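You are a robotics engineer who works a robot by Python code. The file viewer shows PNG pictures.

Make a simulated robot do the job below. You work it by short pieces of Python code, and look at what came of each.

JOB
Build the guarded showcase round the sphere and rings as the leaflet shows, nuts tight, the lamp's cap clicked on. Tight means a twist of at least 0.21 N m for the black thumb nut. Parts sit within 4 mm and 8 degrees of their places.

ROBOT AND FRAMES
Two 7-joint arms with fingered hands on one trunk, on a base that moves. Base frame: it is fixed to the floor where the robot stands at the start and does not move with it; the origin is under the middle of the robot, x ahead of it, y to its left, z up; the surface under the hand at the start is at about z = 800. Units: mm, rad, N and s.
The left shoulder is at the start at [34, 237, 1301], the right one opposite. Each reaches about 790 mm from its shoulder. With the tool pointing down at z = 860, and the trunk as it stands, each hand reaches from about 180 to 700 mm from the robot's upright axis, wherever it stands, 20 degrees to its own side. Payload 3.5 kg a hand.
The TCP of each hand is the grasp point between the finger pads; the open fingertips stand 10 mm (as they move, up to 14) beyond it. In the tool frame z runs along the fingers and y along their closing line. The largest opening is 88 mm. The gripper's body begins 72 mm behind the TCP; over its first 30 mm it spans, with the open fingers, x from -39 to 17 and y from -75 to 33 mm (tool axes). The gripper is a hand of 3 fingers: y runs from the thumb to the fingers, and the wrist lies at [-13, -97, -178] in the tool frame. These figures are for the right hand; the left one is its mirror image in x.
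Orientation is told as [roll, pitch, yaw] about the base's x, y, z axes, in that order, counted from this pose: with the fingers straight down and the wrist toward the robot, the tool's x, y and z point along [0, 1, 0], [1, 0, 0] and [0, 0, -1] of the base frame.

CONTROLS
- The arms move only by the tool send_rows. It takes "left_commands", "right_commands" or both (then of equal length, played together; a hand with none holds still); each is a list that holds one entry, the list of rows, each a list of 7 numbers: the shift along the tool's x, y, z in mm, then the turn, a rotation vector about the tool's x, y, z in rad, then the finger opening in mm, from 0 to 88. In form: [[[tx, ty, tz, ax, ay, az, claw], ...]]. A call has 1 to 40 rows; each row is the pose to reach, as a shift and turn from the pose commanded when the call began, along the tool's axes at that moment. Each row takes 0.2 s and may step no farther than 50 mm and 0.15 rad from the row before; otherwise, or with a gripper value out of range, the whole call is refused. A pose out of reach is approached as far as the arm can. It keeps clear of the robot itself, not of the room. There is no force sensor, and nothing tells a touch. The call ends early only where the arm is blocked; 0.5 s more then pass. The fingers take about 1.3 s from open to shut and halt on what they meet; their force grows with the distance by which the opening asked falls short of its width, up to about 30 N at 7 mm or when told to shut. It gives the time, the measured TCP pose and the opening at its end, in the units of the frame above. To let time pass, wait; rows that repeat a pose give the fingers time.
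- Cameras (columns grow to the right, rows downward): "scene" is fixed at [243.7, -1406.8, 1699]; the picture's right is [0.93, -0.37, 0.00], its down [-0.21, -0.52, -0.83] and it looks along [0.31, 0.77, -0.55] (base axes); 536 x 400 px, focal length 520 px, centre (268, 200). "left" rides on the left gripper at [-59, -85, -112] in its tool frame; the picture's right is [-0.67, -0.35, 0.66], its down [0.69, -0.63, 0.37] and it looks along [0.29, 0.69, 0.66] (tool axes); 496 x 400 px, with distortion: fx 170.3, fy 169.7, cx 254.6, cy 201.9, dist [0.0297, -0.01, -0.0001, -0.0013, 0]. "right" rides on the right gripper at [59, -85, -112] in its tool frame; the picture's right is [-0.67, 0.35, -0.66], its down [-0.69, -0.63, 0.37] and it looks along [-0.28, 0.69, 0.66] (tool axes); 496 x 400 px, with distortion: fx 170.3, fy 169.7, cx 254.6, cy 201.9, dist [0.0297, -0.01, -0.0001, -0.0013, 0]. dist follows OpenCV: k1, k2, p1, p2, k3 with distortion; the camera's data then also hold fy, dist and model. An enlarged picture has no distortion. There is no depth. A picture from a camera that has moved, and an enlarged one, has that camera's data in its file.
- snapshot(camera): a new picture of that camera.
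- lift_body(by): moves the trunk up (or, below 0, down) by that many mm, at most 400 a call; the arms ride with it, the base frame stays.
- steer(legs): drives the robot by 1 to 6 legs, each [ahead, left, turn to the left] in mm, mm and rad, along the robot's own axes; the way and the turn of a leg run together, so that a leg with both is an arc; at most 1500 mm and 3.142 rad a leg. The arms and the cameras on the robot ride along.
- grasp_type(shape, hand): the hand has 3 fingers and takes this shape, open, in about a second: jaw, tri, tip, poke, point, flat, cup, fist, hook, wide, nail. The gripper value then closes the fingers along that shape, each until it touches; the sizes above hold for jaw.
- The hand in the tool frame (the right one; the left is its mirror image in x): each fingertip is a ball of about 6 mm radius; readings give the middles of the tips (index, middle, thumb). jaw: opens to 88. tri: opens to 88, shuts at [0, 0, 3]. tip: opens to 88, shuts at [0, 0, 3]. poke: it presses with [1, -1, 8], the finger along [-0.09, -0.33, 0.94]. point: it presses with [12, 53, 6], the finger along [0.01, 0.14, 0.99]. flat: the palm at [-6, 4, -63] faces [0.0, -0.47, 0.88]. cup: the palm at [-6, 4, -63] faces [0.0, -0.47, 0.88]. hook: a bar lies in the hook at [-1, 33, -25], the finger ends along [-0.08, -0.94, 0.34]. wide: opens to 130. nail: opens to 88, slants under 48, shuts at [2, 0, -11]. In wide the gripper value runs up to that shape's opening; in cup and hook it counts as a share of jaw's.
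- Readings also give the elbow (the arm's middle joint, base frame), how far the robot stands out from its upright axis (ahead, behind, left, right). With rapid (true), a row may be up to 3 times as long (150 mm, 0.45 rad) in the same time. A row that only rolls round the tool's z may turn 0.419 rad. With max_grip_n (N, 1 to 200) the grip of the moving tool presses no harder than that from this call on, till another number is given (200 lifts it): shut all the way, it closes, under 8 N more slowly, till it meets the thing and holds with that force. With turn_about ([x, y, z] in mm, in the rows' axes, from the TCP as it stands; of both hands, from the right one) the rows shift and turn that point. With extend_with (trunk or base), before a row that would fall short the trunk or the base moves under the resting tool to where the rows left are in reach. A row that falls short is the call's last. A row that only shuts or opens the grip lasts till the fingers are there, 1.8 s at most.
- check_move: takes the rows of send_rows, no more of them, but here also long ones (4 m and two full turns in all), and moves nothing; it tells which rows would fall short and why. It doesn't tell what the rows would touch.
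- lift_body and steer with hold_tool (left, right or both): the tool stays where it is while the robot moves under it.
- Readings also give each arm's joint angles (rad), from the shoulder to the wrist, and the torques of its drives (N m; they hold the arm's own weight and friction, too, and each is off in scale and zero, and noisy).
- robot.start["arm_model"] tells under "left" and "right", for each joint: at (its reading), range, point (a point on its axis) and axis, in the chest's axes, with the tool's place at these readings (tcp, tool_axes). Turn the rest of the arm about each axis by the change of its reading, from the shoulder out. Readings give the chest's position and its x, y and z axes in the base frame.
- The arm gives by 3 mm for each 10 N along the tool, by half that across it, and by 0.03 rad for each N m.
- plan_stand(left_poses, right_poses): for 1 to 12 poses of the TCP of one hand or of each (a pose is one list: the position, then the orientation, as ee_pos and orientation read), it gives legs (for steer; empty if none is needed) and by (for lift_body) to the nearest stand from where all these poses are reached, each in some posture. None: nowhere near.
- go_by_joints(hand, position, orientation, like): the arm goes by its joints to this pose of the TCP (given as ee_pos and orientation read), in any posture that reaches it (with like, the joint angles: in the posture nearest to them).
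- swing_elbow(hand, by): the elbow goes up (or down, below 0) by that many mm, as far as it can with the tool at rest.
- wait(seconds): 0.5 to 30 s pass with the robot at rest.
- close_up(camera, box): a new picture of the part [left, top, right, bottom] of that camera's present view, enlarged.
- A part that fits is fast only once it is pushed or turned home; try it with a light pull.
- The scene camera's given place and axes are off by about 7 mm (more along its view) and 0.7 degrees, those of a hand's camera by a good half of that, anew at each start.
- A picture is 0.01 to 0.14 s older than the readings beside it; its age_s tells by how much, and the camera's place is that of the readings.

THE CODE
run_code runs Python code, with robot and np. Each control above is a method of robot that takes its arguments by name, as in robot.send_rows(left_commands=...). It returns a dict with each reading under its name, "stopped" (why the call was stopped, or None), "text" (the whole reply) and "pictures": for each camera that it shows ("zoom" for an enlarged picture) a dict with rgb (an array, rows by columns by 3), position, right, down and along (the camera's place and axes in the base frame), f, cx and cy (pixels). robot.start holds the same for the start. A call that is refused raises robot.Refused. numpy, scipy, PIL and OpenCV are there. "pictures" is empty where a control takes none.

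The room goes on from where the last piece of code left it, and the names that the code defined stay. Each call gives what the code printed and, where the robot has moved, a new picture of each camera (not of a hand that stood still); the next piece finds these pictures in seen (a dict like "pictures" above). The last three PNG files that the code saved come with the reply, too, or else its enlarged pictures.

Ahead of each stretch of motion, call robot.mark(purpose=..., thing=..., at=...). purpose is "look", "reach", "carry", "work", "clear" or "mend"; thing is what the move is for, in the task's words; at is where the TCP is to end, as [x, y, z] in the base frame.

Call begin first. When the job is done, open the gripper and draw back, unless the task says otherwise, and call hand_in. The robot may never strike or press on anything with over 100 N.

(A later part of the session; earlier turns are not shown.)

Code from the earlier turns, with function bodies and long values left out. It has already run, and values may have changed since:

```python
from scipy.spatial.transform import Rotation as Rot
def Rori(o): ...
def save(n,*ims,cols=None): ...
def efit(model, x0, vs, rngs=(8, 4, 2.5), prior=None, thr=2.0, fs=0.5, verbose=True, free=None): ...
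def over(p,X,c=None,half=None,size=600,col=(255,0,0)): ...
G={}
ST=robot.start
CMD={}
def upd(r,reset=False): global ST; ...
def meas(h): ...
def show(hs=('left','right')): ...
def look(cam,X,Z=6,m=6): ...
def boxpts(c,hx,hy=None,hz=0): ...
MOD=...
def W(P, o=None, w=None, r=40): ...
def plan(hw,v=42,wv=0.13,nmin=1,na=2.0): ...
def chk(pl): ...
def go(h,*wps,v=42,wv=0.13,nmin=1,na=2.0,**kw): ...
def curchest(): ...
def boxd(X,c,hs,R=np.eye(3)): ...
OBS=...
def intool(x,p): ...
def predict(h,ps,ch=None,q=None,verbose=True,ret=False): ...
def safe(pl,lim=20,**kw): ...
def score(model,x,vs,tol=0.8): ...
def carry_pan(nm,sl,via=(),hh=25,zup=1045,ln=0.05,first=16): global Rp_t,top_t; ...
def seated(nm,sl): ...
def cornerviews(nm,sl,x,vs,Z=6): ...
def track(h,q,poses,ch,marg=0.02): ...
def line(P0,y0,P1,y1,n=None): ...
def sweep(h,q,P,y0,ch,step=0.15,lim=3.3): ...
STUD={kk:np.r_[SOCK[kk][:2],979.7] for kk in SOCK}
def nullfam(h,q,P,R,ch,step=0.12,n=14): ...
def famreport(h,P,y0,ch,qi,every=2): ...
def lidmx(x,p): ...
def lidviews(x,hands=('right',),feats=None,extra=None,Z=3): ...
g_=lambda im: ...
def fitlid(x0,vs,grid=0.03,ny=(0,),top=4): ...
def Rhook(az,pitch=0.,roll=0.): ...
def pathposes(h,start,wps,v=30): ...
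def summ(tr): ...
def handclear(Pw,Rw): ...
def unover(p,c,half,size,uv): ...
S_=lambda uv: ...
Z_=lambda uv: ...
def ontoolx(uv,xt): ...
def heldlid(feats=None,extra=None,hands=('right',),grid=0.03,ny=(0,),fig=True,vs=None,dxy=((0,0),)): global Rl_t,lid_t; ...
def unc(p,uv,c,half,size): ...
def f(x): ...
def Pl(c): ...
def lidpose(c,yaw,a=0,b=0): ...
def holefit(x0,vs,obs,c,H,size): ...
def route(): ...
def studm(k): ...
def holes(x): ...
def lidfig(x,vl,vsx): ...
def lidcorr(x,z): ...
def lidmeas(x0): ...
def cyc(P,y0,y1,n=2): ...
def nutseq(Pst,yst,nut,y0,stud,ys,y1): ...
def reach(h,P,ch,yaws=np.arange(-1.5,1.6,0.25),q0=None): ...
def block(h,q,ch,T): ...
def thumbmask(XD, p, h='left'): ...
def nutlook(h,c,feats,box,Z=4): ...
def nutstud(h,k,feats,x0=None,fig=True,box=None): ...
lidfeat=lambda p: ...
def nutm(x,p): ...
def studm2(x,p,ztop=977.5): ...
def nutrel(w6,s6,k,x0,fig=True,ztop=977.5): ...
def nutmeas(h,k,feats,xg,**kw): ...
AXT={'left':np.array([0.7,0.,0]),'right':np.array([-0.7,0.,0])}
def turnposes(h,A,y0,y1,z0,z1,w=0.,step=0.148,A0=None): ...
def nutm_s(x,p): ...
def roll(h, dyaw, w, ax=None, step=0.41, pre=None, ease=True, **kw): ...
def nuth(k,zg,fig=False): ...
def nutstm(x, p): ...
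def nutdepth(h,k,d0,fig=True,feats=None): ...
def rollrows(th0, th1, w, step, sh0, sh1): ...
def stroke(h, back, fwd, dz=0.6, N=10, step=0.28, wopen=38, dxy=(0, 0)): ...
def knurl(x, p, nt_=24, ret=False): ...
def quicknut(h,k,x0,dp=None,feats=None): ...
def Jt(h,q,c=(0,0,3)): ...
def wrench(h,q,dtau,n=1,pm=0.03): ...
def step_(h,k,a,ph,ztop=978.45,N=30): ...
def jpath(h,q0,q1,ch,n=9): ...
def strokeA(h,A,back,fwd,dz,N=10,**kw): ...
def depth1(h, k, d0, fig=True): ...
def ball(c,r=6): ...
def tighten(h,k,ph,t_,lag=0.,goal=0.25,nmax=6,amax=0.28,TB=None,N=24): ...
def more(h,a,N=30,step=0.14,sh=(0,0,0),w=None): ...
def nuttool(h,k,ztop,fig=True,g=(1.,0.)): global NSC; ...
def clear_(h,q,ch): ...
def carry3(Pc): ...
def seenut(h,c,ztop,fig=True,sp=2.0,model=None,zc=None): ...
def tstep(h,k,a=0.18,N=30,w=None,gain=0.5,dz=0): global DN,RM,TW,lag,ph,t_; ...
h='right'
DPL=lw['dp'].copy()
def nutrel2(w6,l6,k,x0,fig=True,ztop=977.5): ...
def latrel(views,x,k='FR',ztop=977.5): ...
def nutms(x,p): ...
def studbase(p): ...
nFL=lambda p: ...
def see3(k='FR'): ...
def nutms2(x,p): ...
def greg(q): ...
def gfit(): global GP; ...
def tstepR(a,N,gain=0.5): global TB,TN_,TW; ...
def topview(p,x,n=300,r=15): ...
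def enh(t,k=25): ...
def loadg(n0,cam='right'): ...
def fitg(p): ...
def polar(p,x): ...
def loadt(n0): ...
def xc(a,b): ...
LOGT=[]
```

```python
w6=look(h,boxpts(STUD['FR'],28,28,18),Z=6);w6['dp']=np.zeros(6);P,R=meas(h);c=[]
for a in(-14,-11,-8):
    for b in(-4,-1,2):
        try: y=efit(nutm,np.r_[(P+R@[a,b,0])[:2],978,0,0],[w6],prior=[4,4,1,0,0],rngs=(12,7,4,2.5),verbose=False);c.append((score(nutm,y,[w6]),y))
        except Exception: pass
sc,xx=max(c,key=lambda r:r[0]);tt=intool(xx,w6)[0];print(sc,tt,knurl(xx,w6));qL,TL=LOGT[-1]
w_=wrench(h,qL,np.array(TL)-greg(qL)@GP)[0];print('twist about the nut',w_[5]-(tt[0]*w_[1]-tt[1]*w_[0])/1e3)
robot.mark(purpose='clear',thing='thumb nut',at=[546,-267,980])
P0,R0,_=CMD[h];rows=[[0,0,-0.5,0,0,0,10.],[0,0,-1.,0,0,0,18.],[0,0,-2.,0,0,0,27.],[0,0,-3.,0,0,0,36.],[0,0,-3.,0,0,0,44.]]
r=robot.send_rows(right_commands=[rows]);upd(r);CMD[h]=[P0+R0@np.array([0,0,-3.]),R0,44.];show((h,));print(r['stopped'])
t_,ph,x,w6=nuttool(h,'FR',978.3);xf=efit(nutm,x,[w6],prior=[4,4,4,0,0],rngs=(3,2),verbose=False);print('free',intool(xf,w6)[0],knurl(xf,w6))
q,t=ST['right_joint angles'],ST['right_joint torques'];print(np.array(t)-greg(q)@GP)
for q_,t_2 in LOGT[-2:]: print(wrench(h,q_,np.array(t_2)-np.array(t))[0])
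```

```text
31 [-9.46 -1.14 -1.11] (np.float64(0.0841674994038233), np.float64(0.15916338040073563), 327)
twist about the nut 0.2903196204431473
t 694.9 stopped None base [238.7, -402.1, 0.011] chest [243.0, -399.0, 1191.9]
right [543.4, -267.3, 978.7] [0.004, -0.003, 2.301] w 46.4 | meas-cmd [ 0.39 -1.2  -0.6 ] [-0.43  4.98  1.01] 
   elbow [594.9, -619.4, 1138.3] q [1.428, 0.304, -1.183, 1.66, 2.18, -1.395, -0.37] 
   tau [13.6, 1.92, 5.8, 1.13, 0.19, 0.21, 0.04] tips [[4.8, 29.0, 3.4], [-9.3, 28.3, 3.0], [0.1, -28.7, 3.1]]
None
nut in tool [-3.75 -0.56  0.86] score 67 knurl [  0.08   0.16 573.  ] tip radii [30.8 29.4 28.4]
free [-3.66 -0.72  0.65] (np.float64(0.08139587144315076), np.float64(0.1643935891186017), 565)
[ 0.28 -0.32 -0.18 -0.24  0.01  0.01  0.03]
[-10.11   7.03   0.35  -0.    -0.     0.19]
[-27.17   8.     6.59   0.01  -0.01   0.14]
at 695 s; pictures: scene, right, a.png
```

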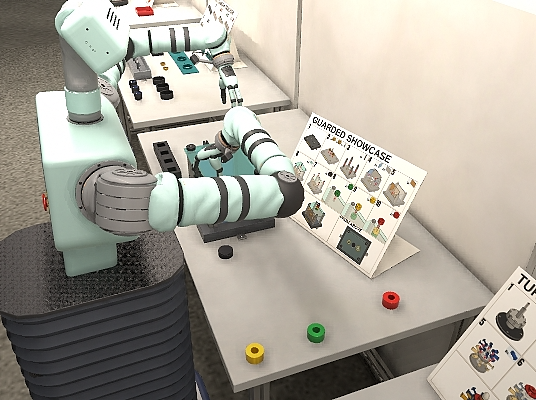

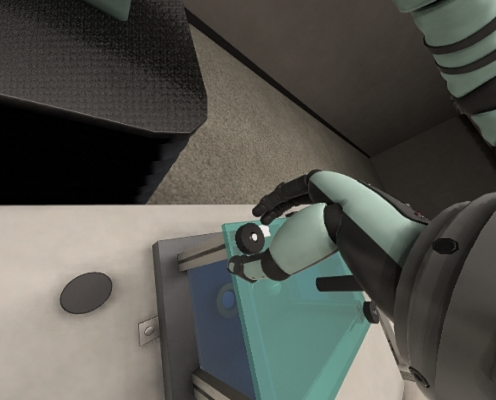

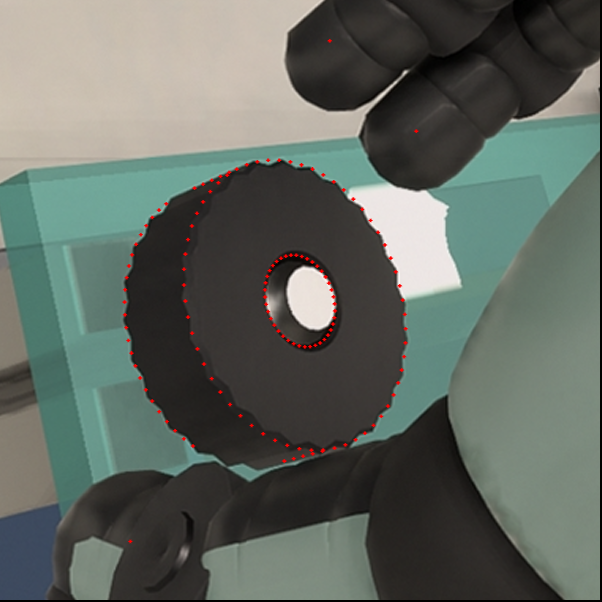

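```python
OBS['nutFR']=([546.4,-267.5,973],[14,14,7],np.eye(3));ch=curchest();q0=np.array(ST['right_joint angles']);P0=CMD[h][0].copy()
GR=np.array([648.9,-712.8,0]);YE=np.array([502.1,-715.2,0]);RE=np.array([860.2,-688.5,0]);CP=np.array([551,-368.8,0]);PO=np.array([618.8,-168.4,0]);Z=np.array([0,0,1.])
for yg in(0.2,0.6,1.0):
  for yp in(0.9,1.5):
    q=q0;start=(P0,CMD[h][1]);print('yg',yg,'yp',yp)
    seq=[('green',[W(P0+[0,0,40],2.2,r=25),W([590,-520,1000],(2.2+yg)/2,r=100),W(GR+Z*860,yg,r=20),W(GR+Z*814,yg)])]
    for nm,X,Xn,zp,yn in(('g',GR,YE,982,yg),('y',YE,RE,1002,min(yg,0.5)),('r',RE,CP,1023,yp),('c',CP,None,1044,None)):
        seq.append((nm+'>pole',[W(X+Z*870,None,r=40),W((X+PO)/2+Z*1060 if nm!='c' else X+Z*1070,yp,r=80),W(PO+Z*1085,yp,r=15),W(PO+Z*zp,yp)]))
        if Xn is not None: seq.append(('to next',[W(PO+Z*1085,yp,r=15),W((Xn+PO)/2+Z*1060 if nm!='r' else Xn+Z*1070,yp,r=80),W(Xn+Z*870,yn,r=20),W(Xn+Z*814,yn)]))
    for nm,wps in seq:
        ps=pathposes(h,start,wps);tr=track(h,q,ps,ch);q=tr[-1][0];start=ps[-1];print('   ',nm,summ(tr),q,tr[-1][6].round())
```

```text
yg 0.2 yp 0.9
    green ok 1 lim 0.11 obs 68 col 197 chest 133 jump 0.12 [ 0.5   1.39 -1.02  2.07  0.66 -0.8   1.31] [ 378. -921. 1131.]
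    g>pole ok 1 lim 0.13 obs 23 col 201 chest 145 jump 0.11 [ 1.59  0.08 -1.29  1.52  1.31 -1.36  1.34] [ 588. -539. 1166.]
    to next ok 0 lim 0.02 obs 32 col 5 chest 85 jump 1.80 [-0.54  0.99 -0.11  2.4   0.68 -0.99  0.76] [ 164. -882. 1052.]
    y>pole ok 0 lim 0.02 obs 40 col 63 chest 83 jump 0.49 [ 1.04 -0.31 -0.68  1.5   0.95 -1.98  1.  ] [ 497. -484. 1026.]
    to next ok 1 lim 0.02 obs 50 col 73 chest 148 jump 0.12 [ 0.66  0.29  0.14  1.17  0.75 -1.34  0.12] [ 482. -702.  965.]
    r>pole ok 1 lim 0.02 obs 59 col 70 chest 147 jump 0.12 [ 1.07 -0.34 -0.63  1.51  0.98 -2.06  1.02] [ 498. -476. 1034.]
    to next ok 1 lim 0.02 obs 69 col -37 chest 44 jump 0.40 [ 0.24  0.21 -0.82  2.09  0.69 -1.63  0.58] [ 348. -677.  896.]
    c>pole ok 1 lim 0.02 obs 71 col -41 chest 45 jump 0.34 [ 1.12 -0.35 -0.59  1.51  1.04 -2.12  1.06] [ 504. -470. 1046.]
yg 0.2 yp 1.5
    green ok 1 lim 0.11 obs 68 col 197 chest 133 jump 0.12 [ 0.5   1.39 -1.02  2.07  0.66 -0.8   1.31] [ 378. -921. 1131.]
    g>pole ok 1 lim 0.21 obs 24 col 202 chest 172 jump 0.12 [ 1.6   0.13 -1.3   1.38  1.69 -1.05  0.36] [ 593. -551. 1172.]
    to next ok 0 lim 0.02 obs 33 col -63 chest 63 jump 1.62 [-0.2  -0.38  0.67  2.42  1.08 -1.95 -0.29] [ 225. -544.  908.]
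    y>pole ok 0 lim 0.02 obs 40 col -60 chest 64 jump 1.24 [ 1.04 -0.37 -0.46  1.36  1.22 -1.98  0.29] [ 493. -473. 1030.]
    to next ok 1 lim 0.02 obs 50 col 78 chest 178 jump 0.13 [ 0.68  0.22  0.25  1.17  0.69 -1.37  0.05] [ 484. -685.  962.]
    r>pole ok 1 lim 0.02 obs 59 col 76 chest 179 jump 0.14 [ 1.09 -0.38 -0.43  1.37  1.26 -2.03  0.34] [ 498. -469. 1041.]
    to next ok 1 lim 0.02 obs 70 col -65 chest 58 jump 0.24 [ 0.09 -0.2  -0.41  1.94  1.08 -2.07 -0.28] [ 305. -567.  897.]
    c>pole ok 1 lim 0.02 obs 77 col -73 chest 59 jump 0.30 [ 1.14 -0.38 -0.4   1.37  1.31 -2.08  0.39] [ 504. -465. 1053.]
yg 0.6 yp 0.9
    green ok 1 lim 0.20 obs 67 col 197 chest 150 jump 0.11 [ 0.53  1.43 -1.04  1.96  1.1  -0.49  0.44] [ 379. -923. 1143.]
    g>pole ok 1 lim 0.17 obs 23 col 200 chest 145 jump 0.11 [ 1.59  0.08 -1.29  1.52  1.3  -1.36  1.34] [ 588. -539. 1165.]
    to next ok 0 lim 0.02 obs 32 col -59 chest 86 jump 1.30 [ 0.06 -0.38  0.94  2.33  1.5  -2.53 -0.35] [ 287. -548.  901.]
    y>pole ok 0 lim 0.02 obs 40 col -52 chest 84 jump 1.69 [ 1.04 -0.31 -0.68  1.5   0.95 -1.98  1.  ] [ 497. -484. 1026.]
    to next ok 1 lim 0.02 obs 50 col 76 chest 148 jump 0.11 [ 0.73  0.3   0.24  1.05  0.95 -1.42 -0.28] [ 497. -703.  978.]
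    r>pole ok 1 lim 0.02 obs 59 col 72 chest 147 jump 0.12 [ 1.07 -0.34 -0.63  1.51  0.98 -2.06  1.02] [ 498. -476. 1034.]
    to next ok 1 lim 0.02 obs 69 col -37 chest 44 jump 0.40 [ 0.24  0.21 -0.82  2.09  0.69 -1.63  0.58] [ 348. -677.  896.]
    c>pole ok 1 lim 0.02 obs 71 col -41 chest 45 jump 0.34 [ 1.12 -0.35 -0.59  1.51  1.04 -2.12  1.06] [ 504. -470. 1046.]
yg 0.6 yp 1.5
    green ok 1 lim 0.20 obs 67 col 197 chest 150 jump 0.11 [ 0.53  1.43 -1.04  1.96  1.1  -0.49  0.44] [ 379. -923. 1143.]
    g>pole ok 1 lim 0.29 obs 24 col 202 chest 182 jump 0.11 [ 1.58  0.13 -1.27  1.38  1.68 -1.07  0.36] [ 592. -551. 1167.]
    to next ok 0 lim 0.02 obs 33 col -59 chest 86 jump 1.40 [ 0.06 -0.38  0.94  2.33  1.5  -2.53 -0.35] [ 287. -548.  901.]
    y>pole ok 0 lim 0.02 obs 40 col -52 chest 89 jump 1.89 [ 1.04 -0.37 -0.46  1.36  1.22 -1.98  0.29] [ 493. -473. 1030.]
    to next ok 1 lim 0.02 obs 50 col 83 chest 178 jump 0.12 [ 0.74  0.25  0.33  1.05  0.89 -1.45 -0.31] [ 500. -690.  977.]
    r>pole ok 1 lim 0.02 obs 59 col 83 chest 179 jump 0.13 [ 1.09 -0.38 -0.43  1.37  1.26 -2.03  0.34] [ 498. -469. 1041.]
    to next ok 1 lim 0.02 obs 70 col -65 chest 58 jump 0.24 [ 0.09 -0.2  -0.41  1.94  1.08 -2.07 -0.28] [ 305. -567.  897.]
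    c>pole ok 1 lim 0.02 obs 77 col -73 chest 59 jump 0.30 [ 1.14 -0.38 -0.4   1.37  1.31 -2.08  0.39] [ 504. -465. 1053.]
yg 1.0 yp 0.9
    green ok 1 lim 0.28 obs 68 col 197 chest 167 jump 0.11 [ 0.54  1.38 -0.98  1.81  1.91 -0.61 -0.59] [ 386. -919. 1133.]
    g>pole ok 1 lim 0.21 obs 23 col 204 chest 145 jump 0.18 [ 1.61  0.09 -1.31  1.52  1.31 -1.33  1.34] [ 589. -539. 1172.]
    to next ok 0 lim 0.02 obs 32 col 7 chest 86 jump 1.39 [-0.02 -0.14  0.75  2.22  1.99 -2.84 -0.14] [ 267. -618.  888.]
    y>pole ok 0 lim 0.02 obs 40 col 19 chest 85 jump 0.74 [ 1.04 -0.31 -0.68  1.5   0.95 -1.98  1.  ] [ 497. -484. 1026.]
    to next ok 1 lim 0.02 obs 50 col 76 chest 148 jump 0.11 [ 0.73  0.3   0.24  1.05  0.95 -1.42 -0.28] [ 497. -703.  978.]
    r>pole ok 1 lim 0.02 obs 59 col 72 chest 147 jump 0.12 [ 1.07 -0.34 -0.63  1.51  0.98 -2.06  1.02] [ 498. -476. 1034.]
    to next ok 1 lim 0.02 obs 69 col -37 chest 44 jump 0.40 [ 0.24  0.21 -0.82  2.09  0.69 -1.63  0.58] [ 348. -677.  896.]
    c>pole ok 1 lim 0.02 obs 71 col -41 chest 45 jump 0.34 [ 1.12 -0.35 -0.59  1.51  1.04 -2.12  1.06] [ 504. -470. 1046.]
yg 1.0 yp 1.5
    green ok 1 lim 0.28 obs 68 col 197 chest 167 jump 0.11 [ 0.54  1.38 -0.98  1.81  1.91 -0.61 -0.59] [ 386. -919. 1133.]
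    g>pole ok 1 lim 0.36 obs 24 col 202 chest 182 jump 0.11 [ 1.58  0.13 -1.27  1.38  1.68 -1.07  0.36] [ 592. -551. 1166.]
    to next ok 0 lim 0.02 obs 33 col 131 chest 106 jump 1.12 [-0.35  0.51  0.27  2.2   1.68 -1.72 -0.44] [ 177. -789.  949.]
    y>pole ok 0 lim 0.02 obs 40 col 78 chest 106 jump 0.34 [ 1.04 -0.37 -0.46  1.36  1.22 -1.98  0.29] [ 493. -473. 1030.]
    to next ok 1 lim 0.02 obs 50 col 83 chest 178 jump 0.12 [ 0.74  0.25  0.33  1.05  0.89 -1.45 -0.31] [ 500. -690.  977.]
    r>pole ok 1 lim 0.02 obs 59 col 83 chest 179 jump 0.13 [ 1.09 -0.38 -0.43  1.37  1.26 -2.03  0.34] [ 498. -469. 1041.]
    to next ok 1 lim 0.02 obs 70 col -65 chest 58 jump 0.24 [ 0.09 -0.2  -0.41  1.94  1.08 -2.07 -0.28] [ 305. -567.  897.]
    c>pole ok 1 lim 0.02 obs 77 col -73 chest 59 jump 0.30 [ 1.14 -0.38 -0.4   1.37  1.31 -2.08  0.39] [ 504. -465. 1053.]
at 695 s; pictures: none, as the robot has not moved
```

```python
P,R=meas(h);lw=look('left',boxpts(P+[0,0,50],90,90,90),Z=5);lw['dp']=DPL.copy()
X=[P+R@[a,b,-z] for z in np.arange(-10,80,2.) for a,b in((0,8),(0,-8))]+[P+R@[8*np.cos(t),8*np.sin(t),-z] for z in(50,60,70) for t in np.linspace(0,6.28,30)]
rw=look('right',np.array([P+R@[a,b,c] for a in(-40,40) for b in(-50,50) for c in(-80,15)]),Z=3);rw['dp']=np.zeros(6)
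save('a.png',over(lw,np.array(X),c=P+[0,0,50],half=190,size=900),over(rw,np.array(X),c=P+[0,0,35],half=330,size=900))
```

```text
at 695 s; pictures: a.png
```

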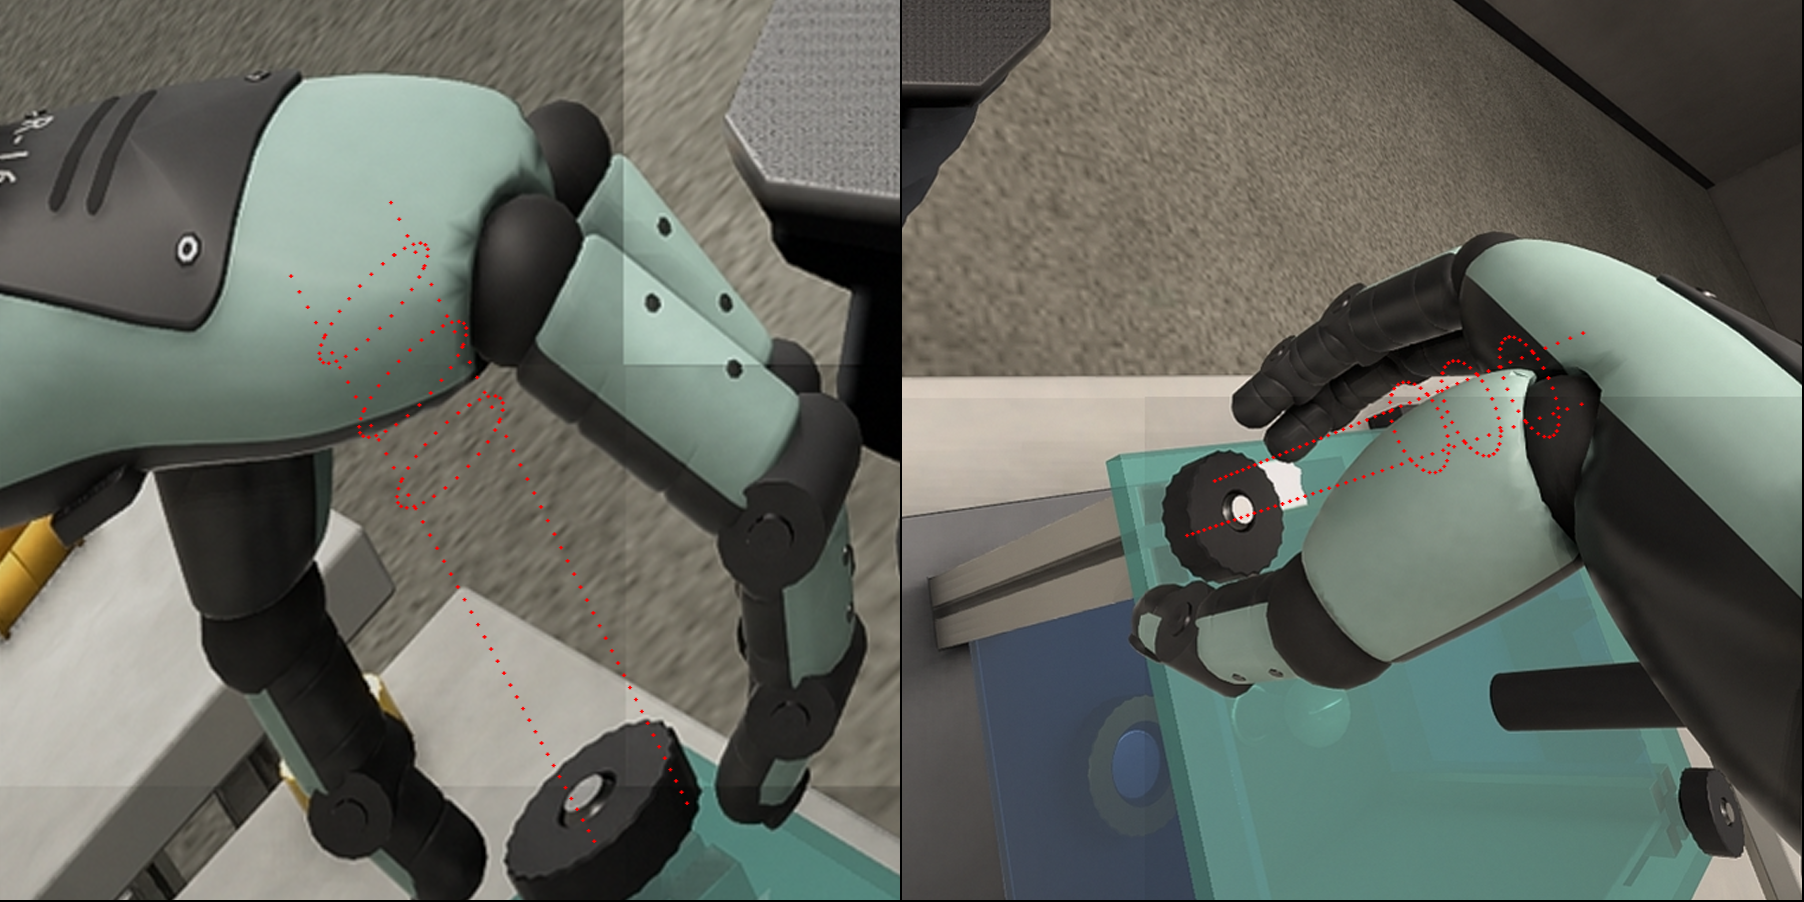

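```python
robot.mark(purpose='reach',thing='green ring',at=[649,-713,816])
P0=CMD[h][0].copy();yg=0.7
pl=plan({h:[W(P0+[0,0,42],2.2,48,r=25),W([590,-520,985],(2.2+yg)/2,52,r=100),W(GR+Z*880,yg,56,r=25),W(GR+Z*848,yg,56)]});print([int(handclear(a,b)) for a,b,_ in pl[h]])
safe(pl,max_grip_n=8)
print(G['green'],MOD['green'])
```

```text
[15, 38, 33, 31, 63, 98, 136, 168, 161, 135, 108, 89, 71, 42, 27]
right end elbow [ 378.47 -926.59 1169.69] q [ 0.6   1.51 -1.04  2.    1.39 -0.49  0.16] bad [] column 199 
   near: {}
15 rows
t 699.0 stopped None base [238.7, -402.0, 0.011] chest [241.5, -400.8, 1191.0]
right [645.8, -713.3, 848.4] [0.0, -0.001, 0.698] w 56.4 | meas-cmd [-3.1 -0.5  0.4] [ 0.64 -0.77 -2.  ] 
   elbow [375.1, -928.9, 1172.3] q [0.592, 1.52, -1.04, 2.021, 1.368, -0.487, 0.183] 
   tau [7.55, 9.35, 5.29, 1.43, -0.04, 0.2, 0.03] tips [[4.4, 33.5, 3.3], [-8.6, 34.2, 3.2], [-0.4, -34.6, 2.5]]
[ 648.91 -712.8   821.29   19.61    8.44   21.03] (<function <lambda> at 0x7ffacd7f54e0>, [5, 5, 3, 0.5, 0.5, 1])
at 699 s; pictures: scene, right
```

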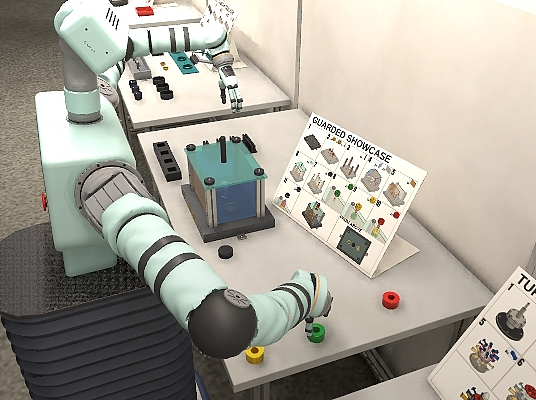

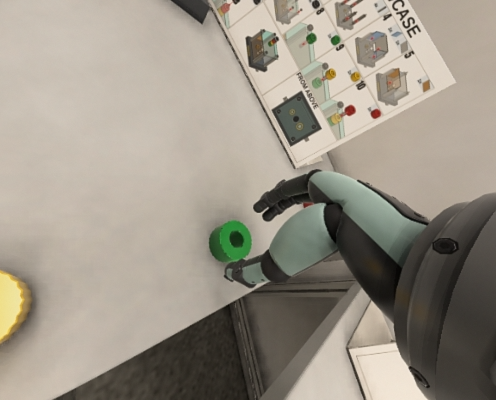

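```python
h='left';ch=curchest();ya=-2.1;R1=Rori([0,0,ya]);print(meas(h)[0]-CMD[h][0])
PH=np.array([546.4,-264.0,998.])
pl=plan({h:[W([570,-40,1060],-1.7,50,r=70),W([535,-215,1045],-2.05,42,r=50),W(PH+[0,0,15],ya,40,r=12),W(PH,ya,40)]})
def hclear(P,R,w=50,sgn=1):
    hp=np.array([P+R@[sgn*a,b,c] for a in(-24,0,20) for b in(-w/2-14,0,w/2+14) for c in(10,-20,-45)]+[P+R@[sgn*a,b,c] for a in(-39,17) for b in(-75,-20,33) for c in(-72,-100)]);return min(boxd(hp,*o).min() for o in OBS.values())
print([int(hclear(a,b,w,-1)) for a,b,w in pl[h]]);q=predict(h,pl[h]);tr=track(h,np.array(ST['left_joint angles']),[(a,b) for a,b,_ in pl[h]],ch);print(summ(tr));print(chk(pl)[:200])
```

```text
[-2.7 -3.6 -1.6]
[67, 67, 74, 68, 48, 44, 41, 34, 43, 22, 8]
left end elbow [ 478.94   62.9  1112.53] q [ 0.9   1.06 -0.7   2.21  2.4  -1.67 -0.38] bad [] column 241 
   near: {'pole': (51, 10, 'W')}
ok 1 lim 0.02 obs 51 col 241 chest 186 jump 0.35
every row is in reach
left fingertips at the last pose, as now bent (base frame): [[524.0, -297.0, 993.0], [537.0, -304.0, 994.0], [564.0, -237.0, 994.0]]
at 699 s; pictures: scene
```

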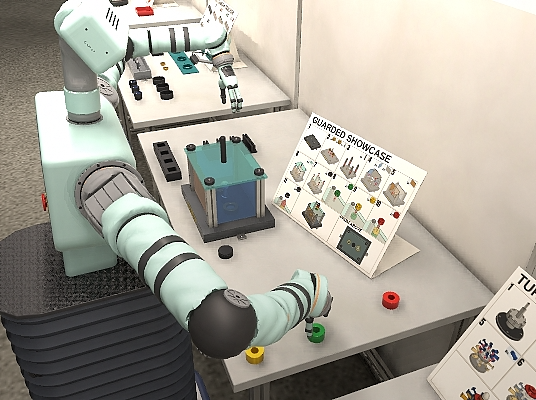

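```python
best=None
for ya1,ya2,xm in((-1.4,-1.9,590),(-1.5,-2.0,590),(-1.55,-2.0,570),(-1.4,-2.0,610)):
    pl=plan({h:[W([xm,-55,1060],ya1,50,r=70),W([540,-215,1048],ya2,42,r=50),W(PH+[0,0,15],ya,40,r=12),W(PH,ya,40)]})
    tr=track(h,np.array(ST['left_joint angles']),[(a,b) for a,b,_ in pl[h]],ch);hc=[int(hclear(a,b,w,-1)) for a,b,w in pl[h]];print(ya1,ya2,xm,summ(tr),hc,tr[-1][0],tr[-1][6].round(),[round(float(t[2]),2) for t in tr])
```

```text
-1.4 -1.9 590 ok 1 lim 0.05 obs 51 col 270 chest 188 jump 0.18 [66, 67, 71, 58, 28, 23, 32, 32, 42, 22, 8] [ 1.13  1.21 -1.01  2.22  2.41 -1.4  -0.57] [ 484.   73. 1175.] [0.05, 0.06, 0.06, 0.07, 0.11, 0.16, 0.22, 0.23, 0.23, 0.28, 0.29]
-1.5 -2.0 590 ok 1 lim 0.04 obs 51 col 270 chest 189 jump 0.19 [66, 67, 74, 47, 20, 28, 28, 45, 23, 8] [ 1.13  1.21 -1.01  2.22  2.41 -1.39 -0.58] [ 484.   73. 1176.] [0.05, 0.04, 0.04, 0.05, 0.1, 0.15, 0.22, 0.25, 0.28, 0.29]
-1.55 -2.0 570 ok 1 lim 0.02 obs 51 col 257 chest 189 jump 0.23 [66, 66, 73, 66, 40, 36, 37, 31, 44, 22, 8] [ 1.    1.14 -0.84  2.22  2.4  -1.53 -0.47] [ 481.   70. 1143.] [0.04, 0.03, 0.02, 0.02, 0.04, 0.11, 0.18, 0.24, 0.26, 0.29, 0.3]
-1.4 -2.0 610 ok 1 lim 0.06 obs 51 col 270 chest 189 jump 0.18 [66, 67, 69, 48, 17, 18, 27, 27, 43, 21, 8] [ 1.14  1.21 -1.02  2.22  2.41 -1.39 -0.58] [ 484.   73. 1177.] [0.06, 0.07, 0.08, 0.1, 0.12, 0.16, 0.19, 0.24, 0.25, 0.28, 0.29]
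at 699 s; pictures: none, as the robot has not moved
```

```python
robot.mark(purpose='reach',thing='thumb nut',at=[546,-267,977])
pl=plan({h:[W([580,-50,1068],-1.42,50,r=70),W([535,-215,1056],-1.9,42,r=50),W(PH+[0,0,15],ya,40,r=12),W(PH,ya,40)]})
tr=track(h,np.array(ST['left_joint angles']),[(a,b) for a,b,_ in pl[h]],ch);hc=[int(hclear(a,b,w,-1)) for a,b,w in pl[h]];print(summ(tr),hc)
assert min(hc[:-2])>25
safe(pl,max_grip_n=14)
x,w6=seenut(h,np.array([546.4,-267.5]),978.3)
```

```text
ok 1 lim 0.03 obs 51 col 269 chest 186 jump 0.18 [67, 70, 77, 66, 37, 32, 39, 37, 47, 22, 8]
left end elbow [ 483.9    73.18 1173.53] q [ 1.12  1.21 -1.    2.22  2.41 -1.4  -0.57] bad [] column 269 
   near: {'pole': (51, 10, 'W')}
11 rows
t 702.3 stopped None base [238.7, -402.0, 0.011] chest [241.8, -401.6, 1192.9]
left [544.5, -265.5, 999.4] [0.001, 0.003, -2.101] w 40.6 | meas-cmd [-1.9 -1.5  1.4] [ 2.08 -2.38 -1.  ] 
   elbow [481.3, 74.7, 1180.2] q [1.134, 1.216, -1.011, 2.241, 2.398, -1.384, -0.565] 
   tau [12.12, 5.37, 6.87, -0.03, 0.14, 0.33, 0.12] tips [[-4.8, 25.6, 2.1], [9.3, 25.7, 3.3], [-0.1, -27.2, 3.3]]
fit [ 546.752  -267.2534  979.14      0.        0.    ] inl [(82, 140)] in1px 0.63 med 0.71
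scores [50, 49, 49, 47, 47, 45, 39, 18, 18, 16, 14, 14, 11, 7]
in tool [ 2.81  0.43 20.26] free depth [ 3.53  1.57 22.1 ]
at 702 s; pictures: scene, left, a.png
```

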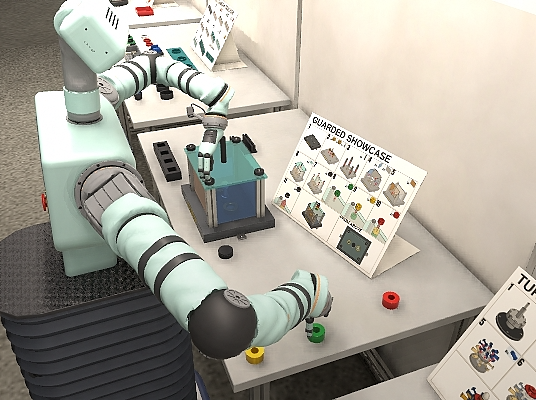

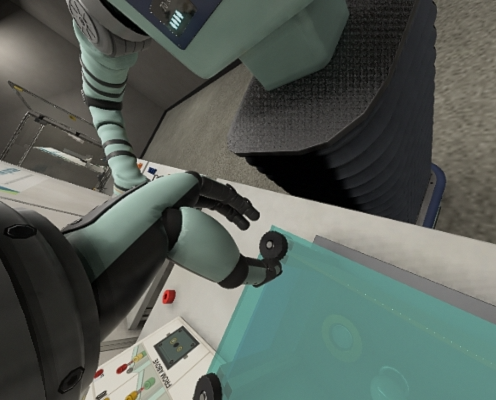

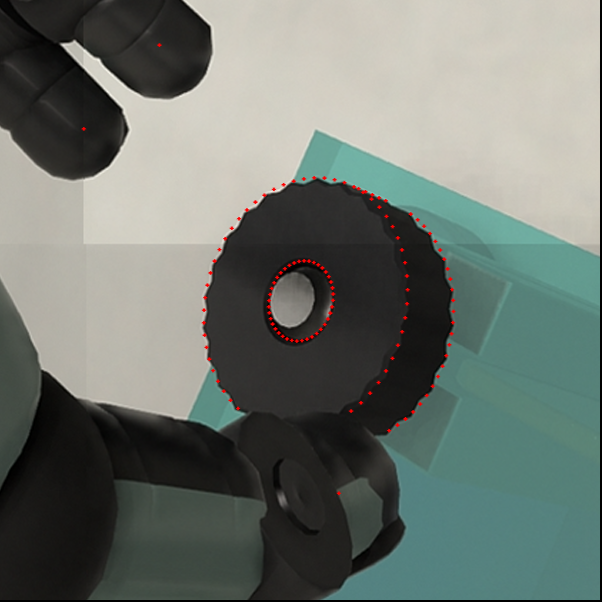

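```python
AXT['left']=np.array([-0.8,0.,0.]);P0,R0,_=CMD[h];Pn=P0+R0@np.array([3.2+0.7,1.0+0.3,0]);Pn[2]=976.3
go(h,W(Pn,None,37),v=14)
t_,ph,x,w6=nuttool(h,'FR',978.3);xf=efit(nutm,x,[w6],prior=[4,4,4,0,0],rngs=(3,2),verbose=False);print('free',intool(xf,w6)[0],knurl(xf,w6),CMD[h][0]);TB=np.array(ST['left_joint torques'])
```

```text
3 rows
t 703.4 stopped None base [238.7, -402.0, 0.011] chest [241.7, -400.1, 1192.6]
left [549.2, -268.5, 977.1] [0.001, 0.003, -2.101] w 36.9 | meas-cmd [ 0.09 -1.41  0.8 ] [ 2.08 -2.38 -1.  ] 
   elbow [487.4, 68.9, 1170.8] q [1.115, 1.185, -1.058, 2.215, 2.335, -1.349, -0.599] 
   tau [11.95, 4.5, 6.56, 0.32, 0.06, 0.47, 0.01] tips [[-4.6, 25.1, 3.7], [9.0, 23.8, 3.2], [0.1, -25.2, 3.7]]
nut in tool [-3.   -0.32 -1.84] score 58 knurl [  0.07   0.17 595.  ] tip radii [25.5 26.9 25.1]
free [-2.8   0.04 -1.35] (np.float64(0.07162172895591672), np.float64(0.1653471726738319), 593) [ 549.11 -267.09  976.3 ]
at 703 s; pictures: scene, left, a.png
```

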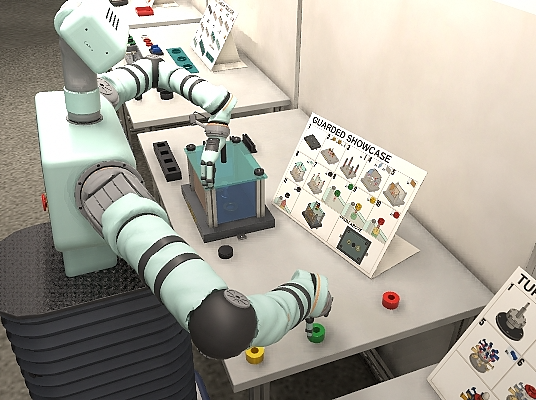

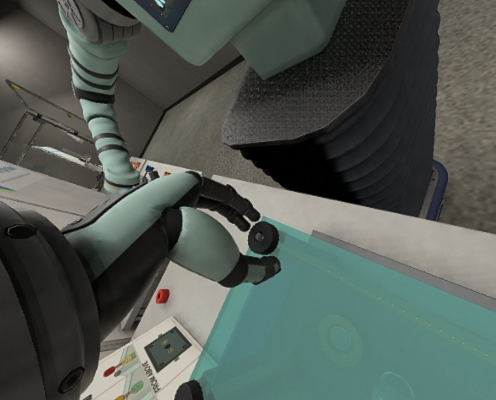

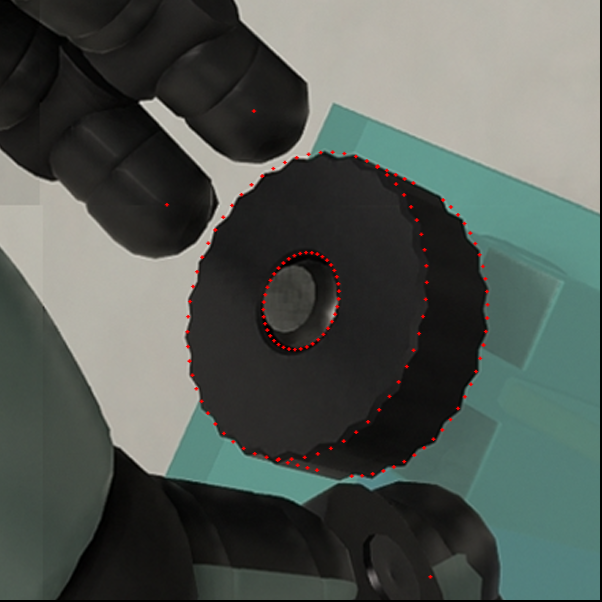

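```python
robot.mark(purpose='work',thing='thumb nut',at=[546,-267,977])
AXT['left']=np.array([-0.4,0.,0.]);P0,R0,_=CMD[h];sh=np.array([-1.9,0.3,0.])
r=robot.send_rows(left_commands=[[[*map(float,sh),0,0,0,34.],[*map(float,sh),0,0,0,0.]]],max_grip_n=14);upd(r);CMD[h]=[P0+R0@sh,R0,0.];show((h,))
t_,ph,x,w6=nuttool(h,'FR',978.3,fig=False);lag=0;PICS=[];LOGT=[];TB=(TB+np.array(ST['left_joint torques']))/2
def tstepL(a,N,gain=0.5):
    ok=tstep('left','FR',a=a,N=N,gain=gain);LOGT.append((ST['left_joint angles'],ST['left_joint torques']));return ok
if NSC[0]>28 and abs(t_[0]-AXT[h][0])<2.5 and abs(t_[1])<3.5:
    for N in(18,21):
        ok=tstepL(0.17,N)
        if not ok: break
```

```text
t 704.9 stopped None base [238.6, -402.0, 0.011] chest [241.2, -399.6, 1192.9]
left [546.4, -269.2, 977.7] [0.001, 0.003, -2.101] w 16.3 | meas-cmd [-0.92 -2.81  1.4 ] [ 2.08 -2.38 -1.  ] 
   elbow [485.9, 69.5, 1166.2] q [1.112, 1.185, -1.058, 2.222, 2.33, -1.344, -0.595] 
   tau [12.13, 5.37, 6.26, -0.04, -0.15, -0.12, 0.11] tips [[-7.1, 11.5, 4.3], [10.6, 9.1, 3.6], [-0.1, -22.5, 2.4]]
nut in tool [-0.72 -2.71 -1.71] score 43 knurl [  0.08   0.16 434.  ] tip radii [15.6 16.4 19.8]
yaw -2.271 defl -1 w 8.9 tau [13.85, 3.74, 8.22, -0.35, -0.06, 1.56, -0.05] tips [[-10.5, 5.8, 2.9], [11.2, 7.3, 3.1], [-3.9, -14.8, 1.6]] None
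nut in tool [-0.49 -2.07 -2.14] score 27 knurl [  0.12   0.16 268.  ] tip radii [12.7 15.  13.2]
   step 0.17 nut -0.046 lag 0.216 r 13.5 wrench [ 7.47  3.4  -1.75 -0.    0.   -0.1 ]
at 706 s; pictures: scene, left, a.png
```

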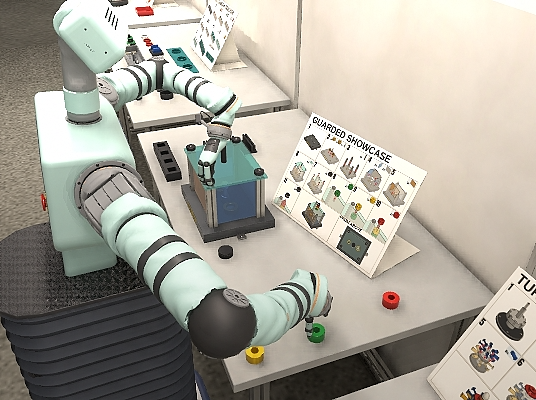

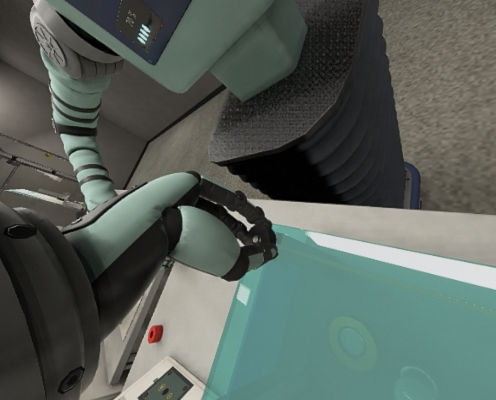

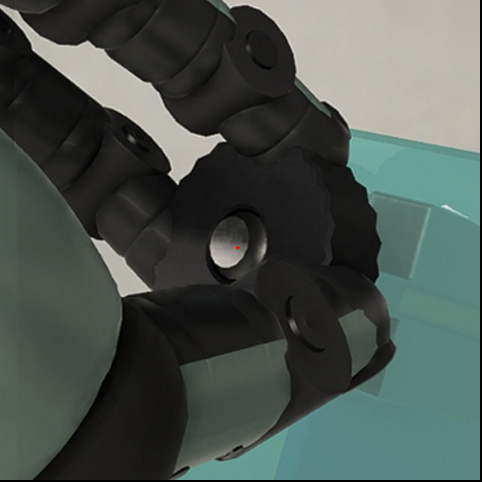

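```python
robot.mark(purpose='mend',thing='thumb nut',at=[546,-267,978])
P0,R0,_=CMD[h];rows=[[0,0,-0.3,0,0,0,16.],[0,0,-0.6,0,0,0,26.],[0,0,-0.8,0,0,0,36.]]
r=robot.send_rows(left_commands=[rows]);upd(r);CMD[h]=[P0+R0@np.array([0,0,-0.8]),R0,36.];show((h,));print(r['stopped'])
t_,ph,x,w6=nuttool(h,'FR',978.3);xf=efit(nutm,x,[w6],prior=[4,4,4,0,0],rngs=(3,2),verbose=False);print('free',intool(xf,w6)[0],knurl(xf,w6),CMD[h][0])
print(wrench(h,ST['left_joint angles'],np.array(ST['left_joint torques'])-TB)[0])
```

```text
t 707.4 stopped None base [238.7, -402.0, 0.011] chest [240.9, -400.6, 1192.5]
left [548.9, -271.6, 976.4] [0.0, 0.001, -2.273] w 36.4 | meas-cmd [ 1.62 -5.15 -0.7 ] [ 0.76 -0.64 -3.  ] 
   elbow [501.2, 59.0, 1165.2] q [1.145, 1.131, -1.075, 2.164, 2.429, -1.468, -0.702] 
   tau [12.59, 4.81, 7.17, 0.41, 0.08, 0.37, 0.18] tips [[-4.0, 22.7, 3.5], [9.9, 24.5, 3.4], [0.3, -25.9, 1.8]]
None
nut in tool [-3.58 -2.24 -1.34] score 59 knurl [  0.09   0.16 572.  ] tip radii [24.9 29.9 24. ]
free [-3.4  -2.11 -1.07] (np.float64(0.0948145818337321), np.float64(0.1691598766827909), 575) [ 547.28 -266.45  977.1 ]
[ 0.08 -0.07 -1.98  0.    0.   -0.12]
at 707 s; pictures: scene, left, a.png
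```

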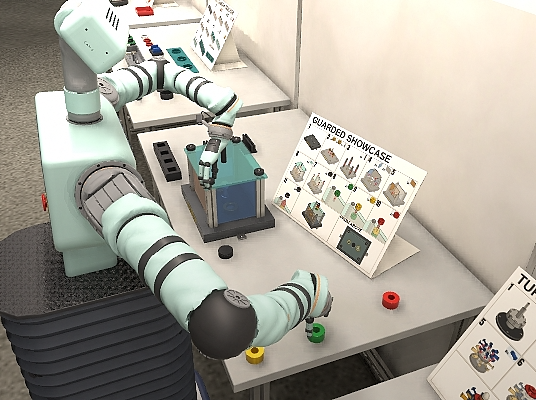

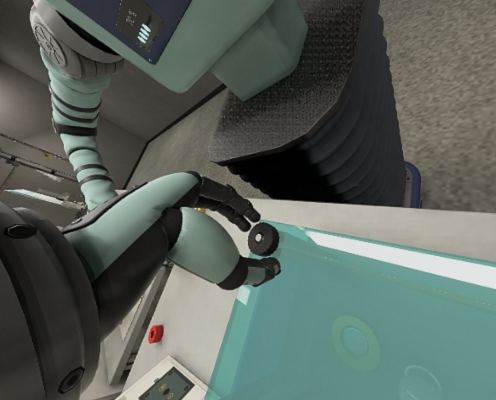

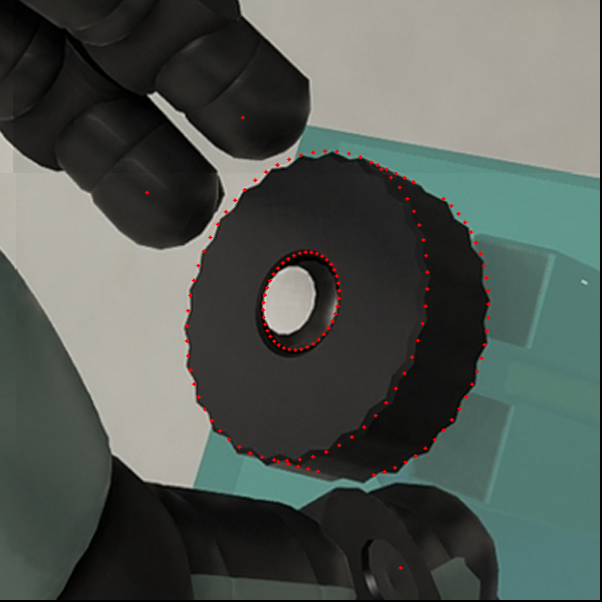

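```python
P0,R0,_=CMD[h];ax=AXT[h];sh=np.array([-3.5-ax[0],-2.15+0.3,0.]);back=0.2
r=robot.send_rows(left_commands=[rollrows(0,-back,34,0.41,0*sh,sh)],turn_about=[float(v) for v in ax]);upd(r)
R1=R0@Rot.from_rotvec([0,0,-back]).as_matrix();CMD[h]=[P0+R0@ax+R0@sh-R1@ax,R1,34.];show((h,))
t_,ph,x,w6=nuttool(h,'FR',978.3);xf=efit(nutm,x,[w6],prior=[4,4,4,0,0],rngs=(3,2),verbose=False);print('free',intool(xf,w6)[0],knurl(xf,w6),CMD[h][0]);TB=np.array(ST['left_joint torques'])
```

```text
Traceback (most recent call last):
  File "code388", line 2, in <module>
    r=robot.send_rows(left_commands=[rollrows(0,-back,34,0.41,0*sh,sh)],turn_about=[float(v) for v in ax]);upd(r)
                                     ~~~~~~~~^^^^^^^^^^^^^^^^^^^^^^^^^
  File "code233", line 20, in rollrows
    a=abs(th1-th0);e=0.14;n=int(np.ceil((a-2*e)/step));inc=np.r_[e,np.full(n,(a-2*e)/n),e];th=th0+np.sign(th1-th0)*np.cumsum(inc)
                                                                             ~~~~~~~^~
ZeroDivisionError: float division by zero
at 707 s; pictures: none, as the robot has not moved
```

```python
rows=[[*map(float,sh*s),0,0,float(-back*s),34.] for s in(0.5,1)]
r=robot.send_rows(left_commands=[rows],turn_about=[float(v) for v in ax]);upd(r)
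R1=R0@Rot.from_rotvec([0,0,-back]).as_matrix();CMD[h]=[P0+R0@ax+R0@sh-R1@ax,R1,34.];show((h,))
t_,ph,x,w6=nuttool(h,'FR',978.3);xf=efit(nutm,x,[w6],prior=[4,4,4,0,0],rngs=(3,2),verbose=False);print('free',intool(xf,w6)[0],knurl(xf,w6),CMD[h][0]);TB=np.array(ST['left_joint torques'])
```

```text
t 708.2 stopped None base [238.7, -402.0, 0.011] chest [240.4, -400.2, 1192.5]
left [544.9, -265.4, 976.1] [-0.005, 0.003, -2.071] w 34.6 | meas-cmd [-1.24 -2.43 -1.  ] [ 5.03  2.95 -0.99] 
   elbow [482.6, 74.8, 1170.2] q [1.101, 1.203, -1.054, 2.234, 2.32, -1.328, -0.578] 
   tau [11.53, 5.35, 7.34, -0.29, 0.15, 0.47, 0.1] tips [[-4.0, 22.7, 3.5], [9.1, 22.2, 2.7], [-0.7, -23.4, 2.7]]
nut in tool [ 3.46  2.01 -1.42] score 45 knurl [  0.1    0.19 451.  ] tip radii [22.  21.  25.7]
free [ 2.61  0.99 -2.89] (np.float64(0.09400331714090926), np.float64(0.18060672843348555), 471) [ 546.14 -262.97  977.1 ]
at 708 s; pictures: scene, left, a.png
```

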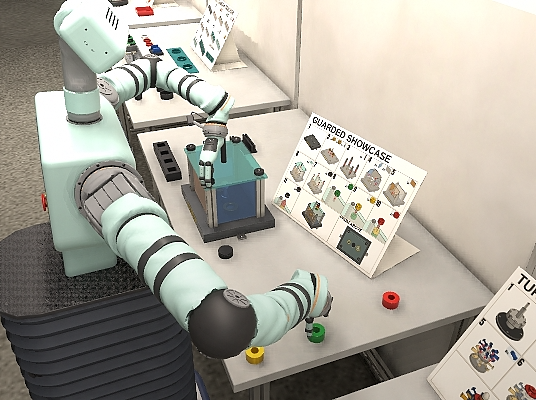

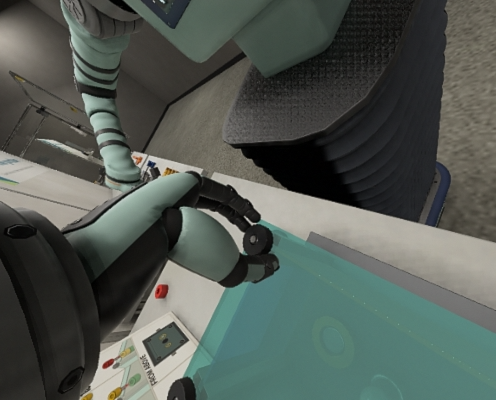

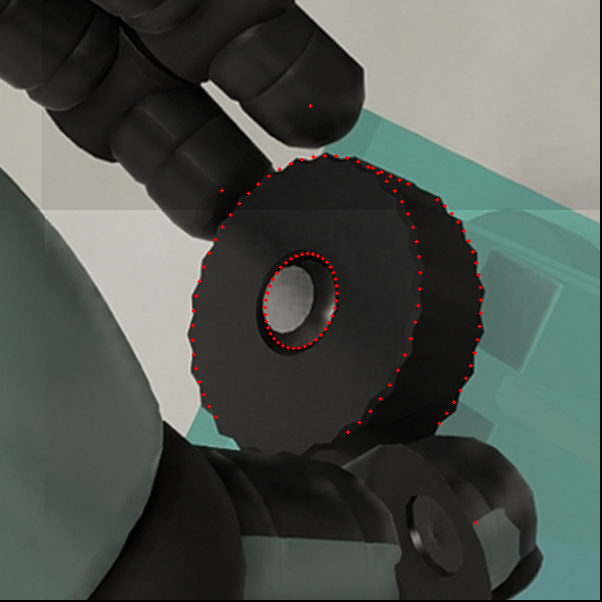

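```python
robot.mark(purpose='work',thing='thumb nut',at=[546,-267,977])
P0,R0,_=CMD[h];sh=np.array([2.6,1.2,-0.8])
r=robot.send_rows(left_commands=[[[*map(float,sh),0,0,0,34.],[*map(float,sh),0,0,0,0.]]],max_grip_n=13);upd(r);CMD[h]=[P0+R0@sh,R0,0.];show((h,))
t_,ph,x,w6=nuttool(h,'FR',978.3);lag=0;PICS=[];LOGT=[];TB=(TB+np.array(ST['left_joint torques']))/2;xf=efit(nutm,x,[w6],prior=[4,4,4,0,0],rngs=(3,2),verbose=False);print('free',intool(xf,w6)[0])
```

```text
t 709.4 stopped None base [238.7, -402.0, 0.011] chest [240.8, -400.9, 1192.5]
left [545.1, -268.6, 975.5] [-0.005, 0.004, -2.072] w 22.7 | meas-cmd [-2.75 -3.33 -2.4 ] [ 5.91  2.47 -1.99] 
   elbow [484.5, 69.6, 1168.2] q [1.108, 1.192, -1.056, 2.227, 2.32, -1.33, -0.572] 
   tau [12.26, 4.53, 7.24, -0.2, 0.03, 0.37, 0.16] tips [[-4.8, 15.4, 4.0], [8.9, 12.6, 2.9], [0.2, -20.8, 1.8]]
nut in tool [ 2.47 -1.18 -0.89] score 45 knurl [  0.1    0.14 377.  ] tip radii [18.1 15.2 19.8]
free [ 2.34 -1.36 -1.15]
at 709 s; pictures: scene, left, a.png
```

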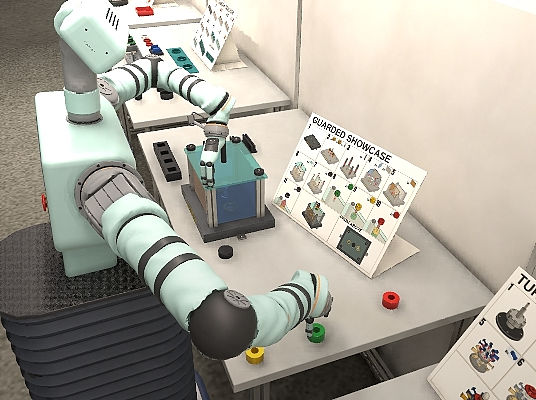

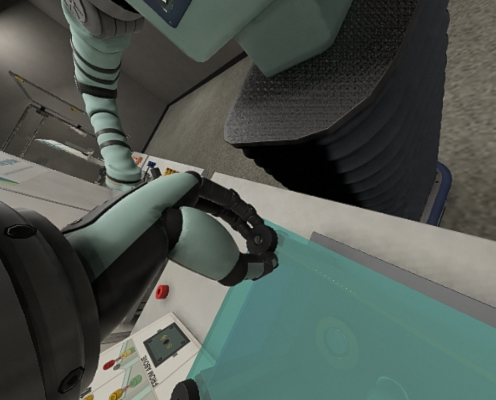

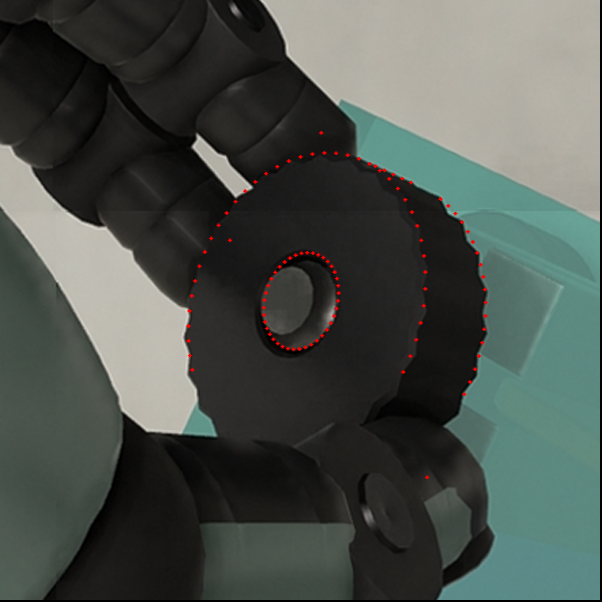

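```python
ok=tstepL(0.15,17,0.75)
```

```text
yaw -2.216 defl 4 w 18.8 tau [15.5, 4.19, 9.17, -0.48, -0.21, 1.16, 0.03] tips [[-3.8, 15.1, 3.1], [9.1, 11.3, 2.5], [-3.2, -19.8, 1.9]] None
nut in tool [-1.56 -0.61 -0.76] score 33 knurl [  0.09   0.16 390.  ] tip radii [15.9 16.  19.3]
   step 0.15 nut 0.006 lag 0.144 r 17.6 wrench [ 5.4   0.04 -3.63  0.01  0.   -0.02]
at 710 s; pictures: scene, left, a.png
```

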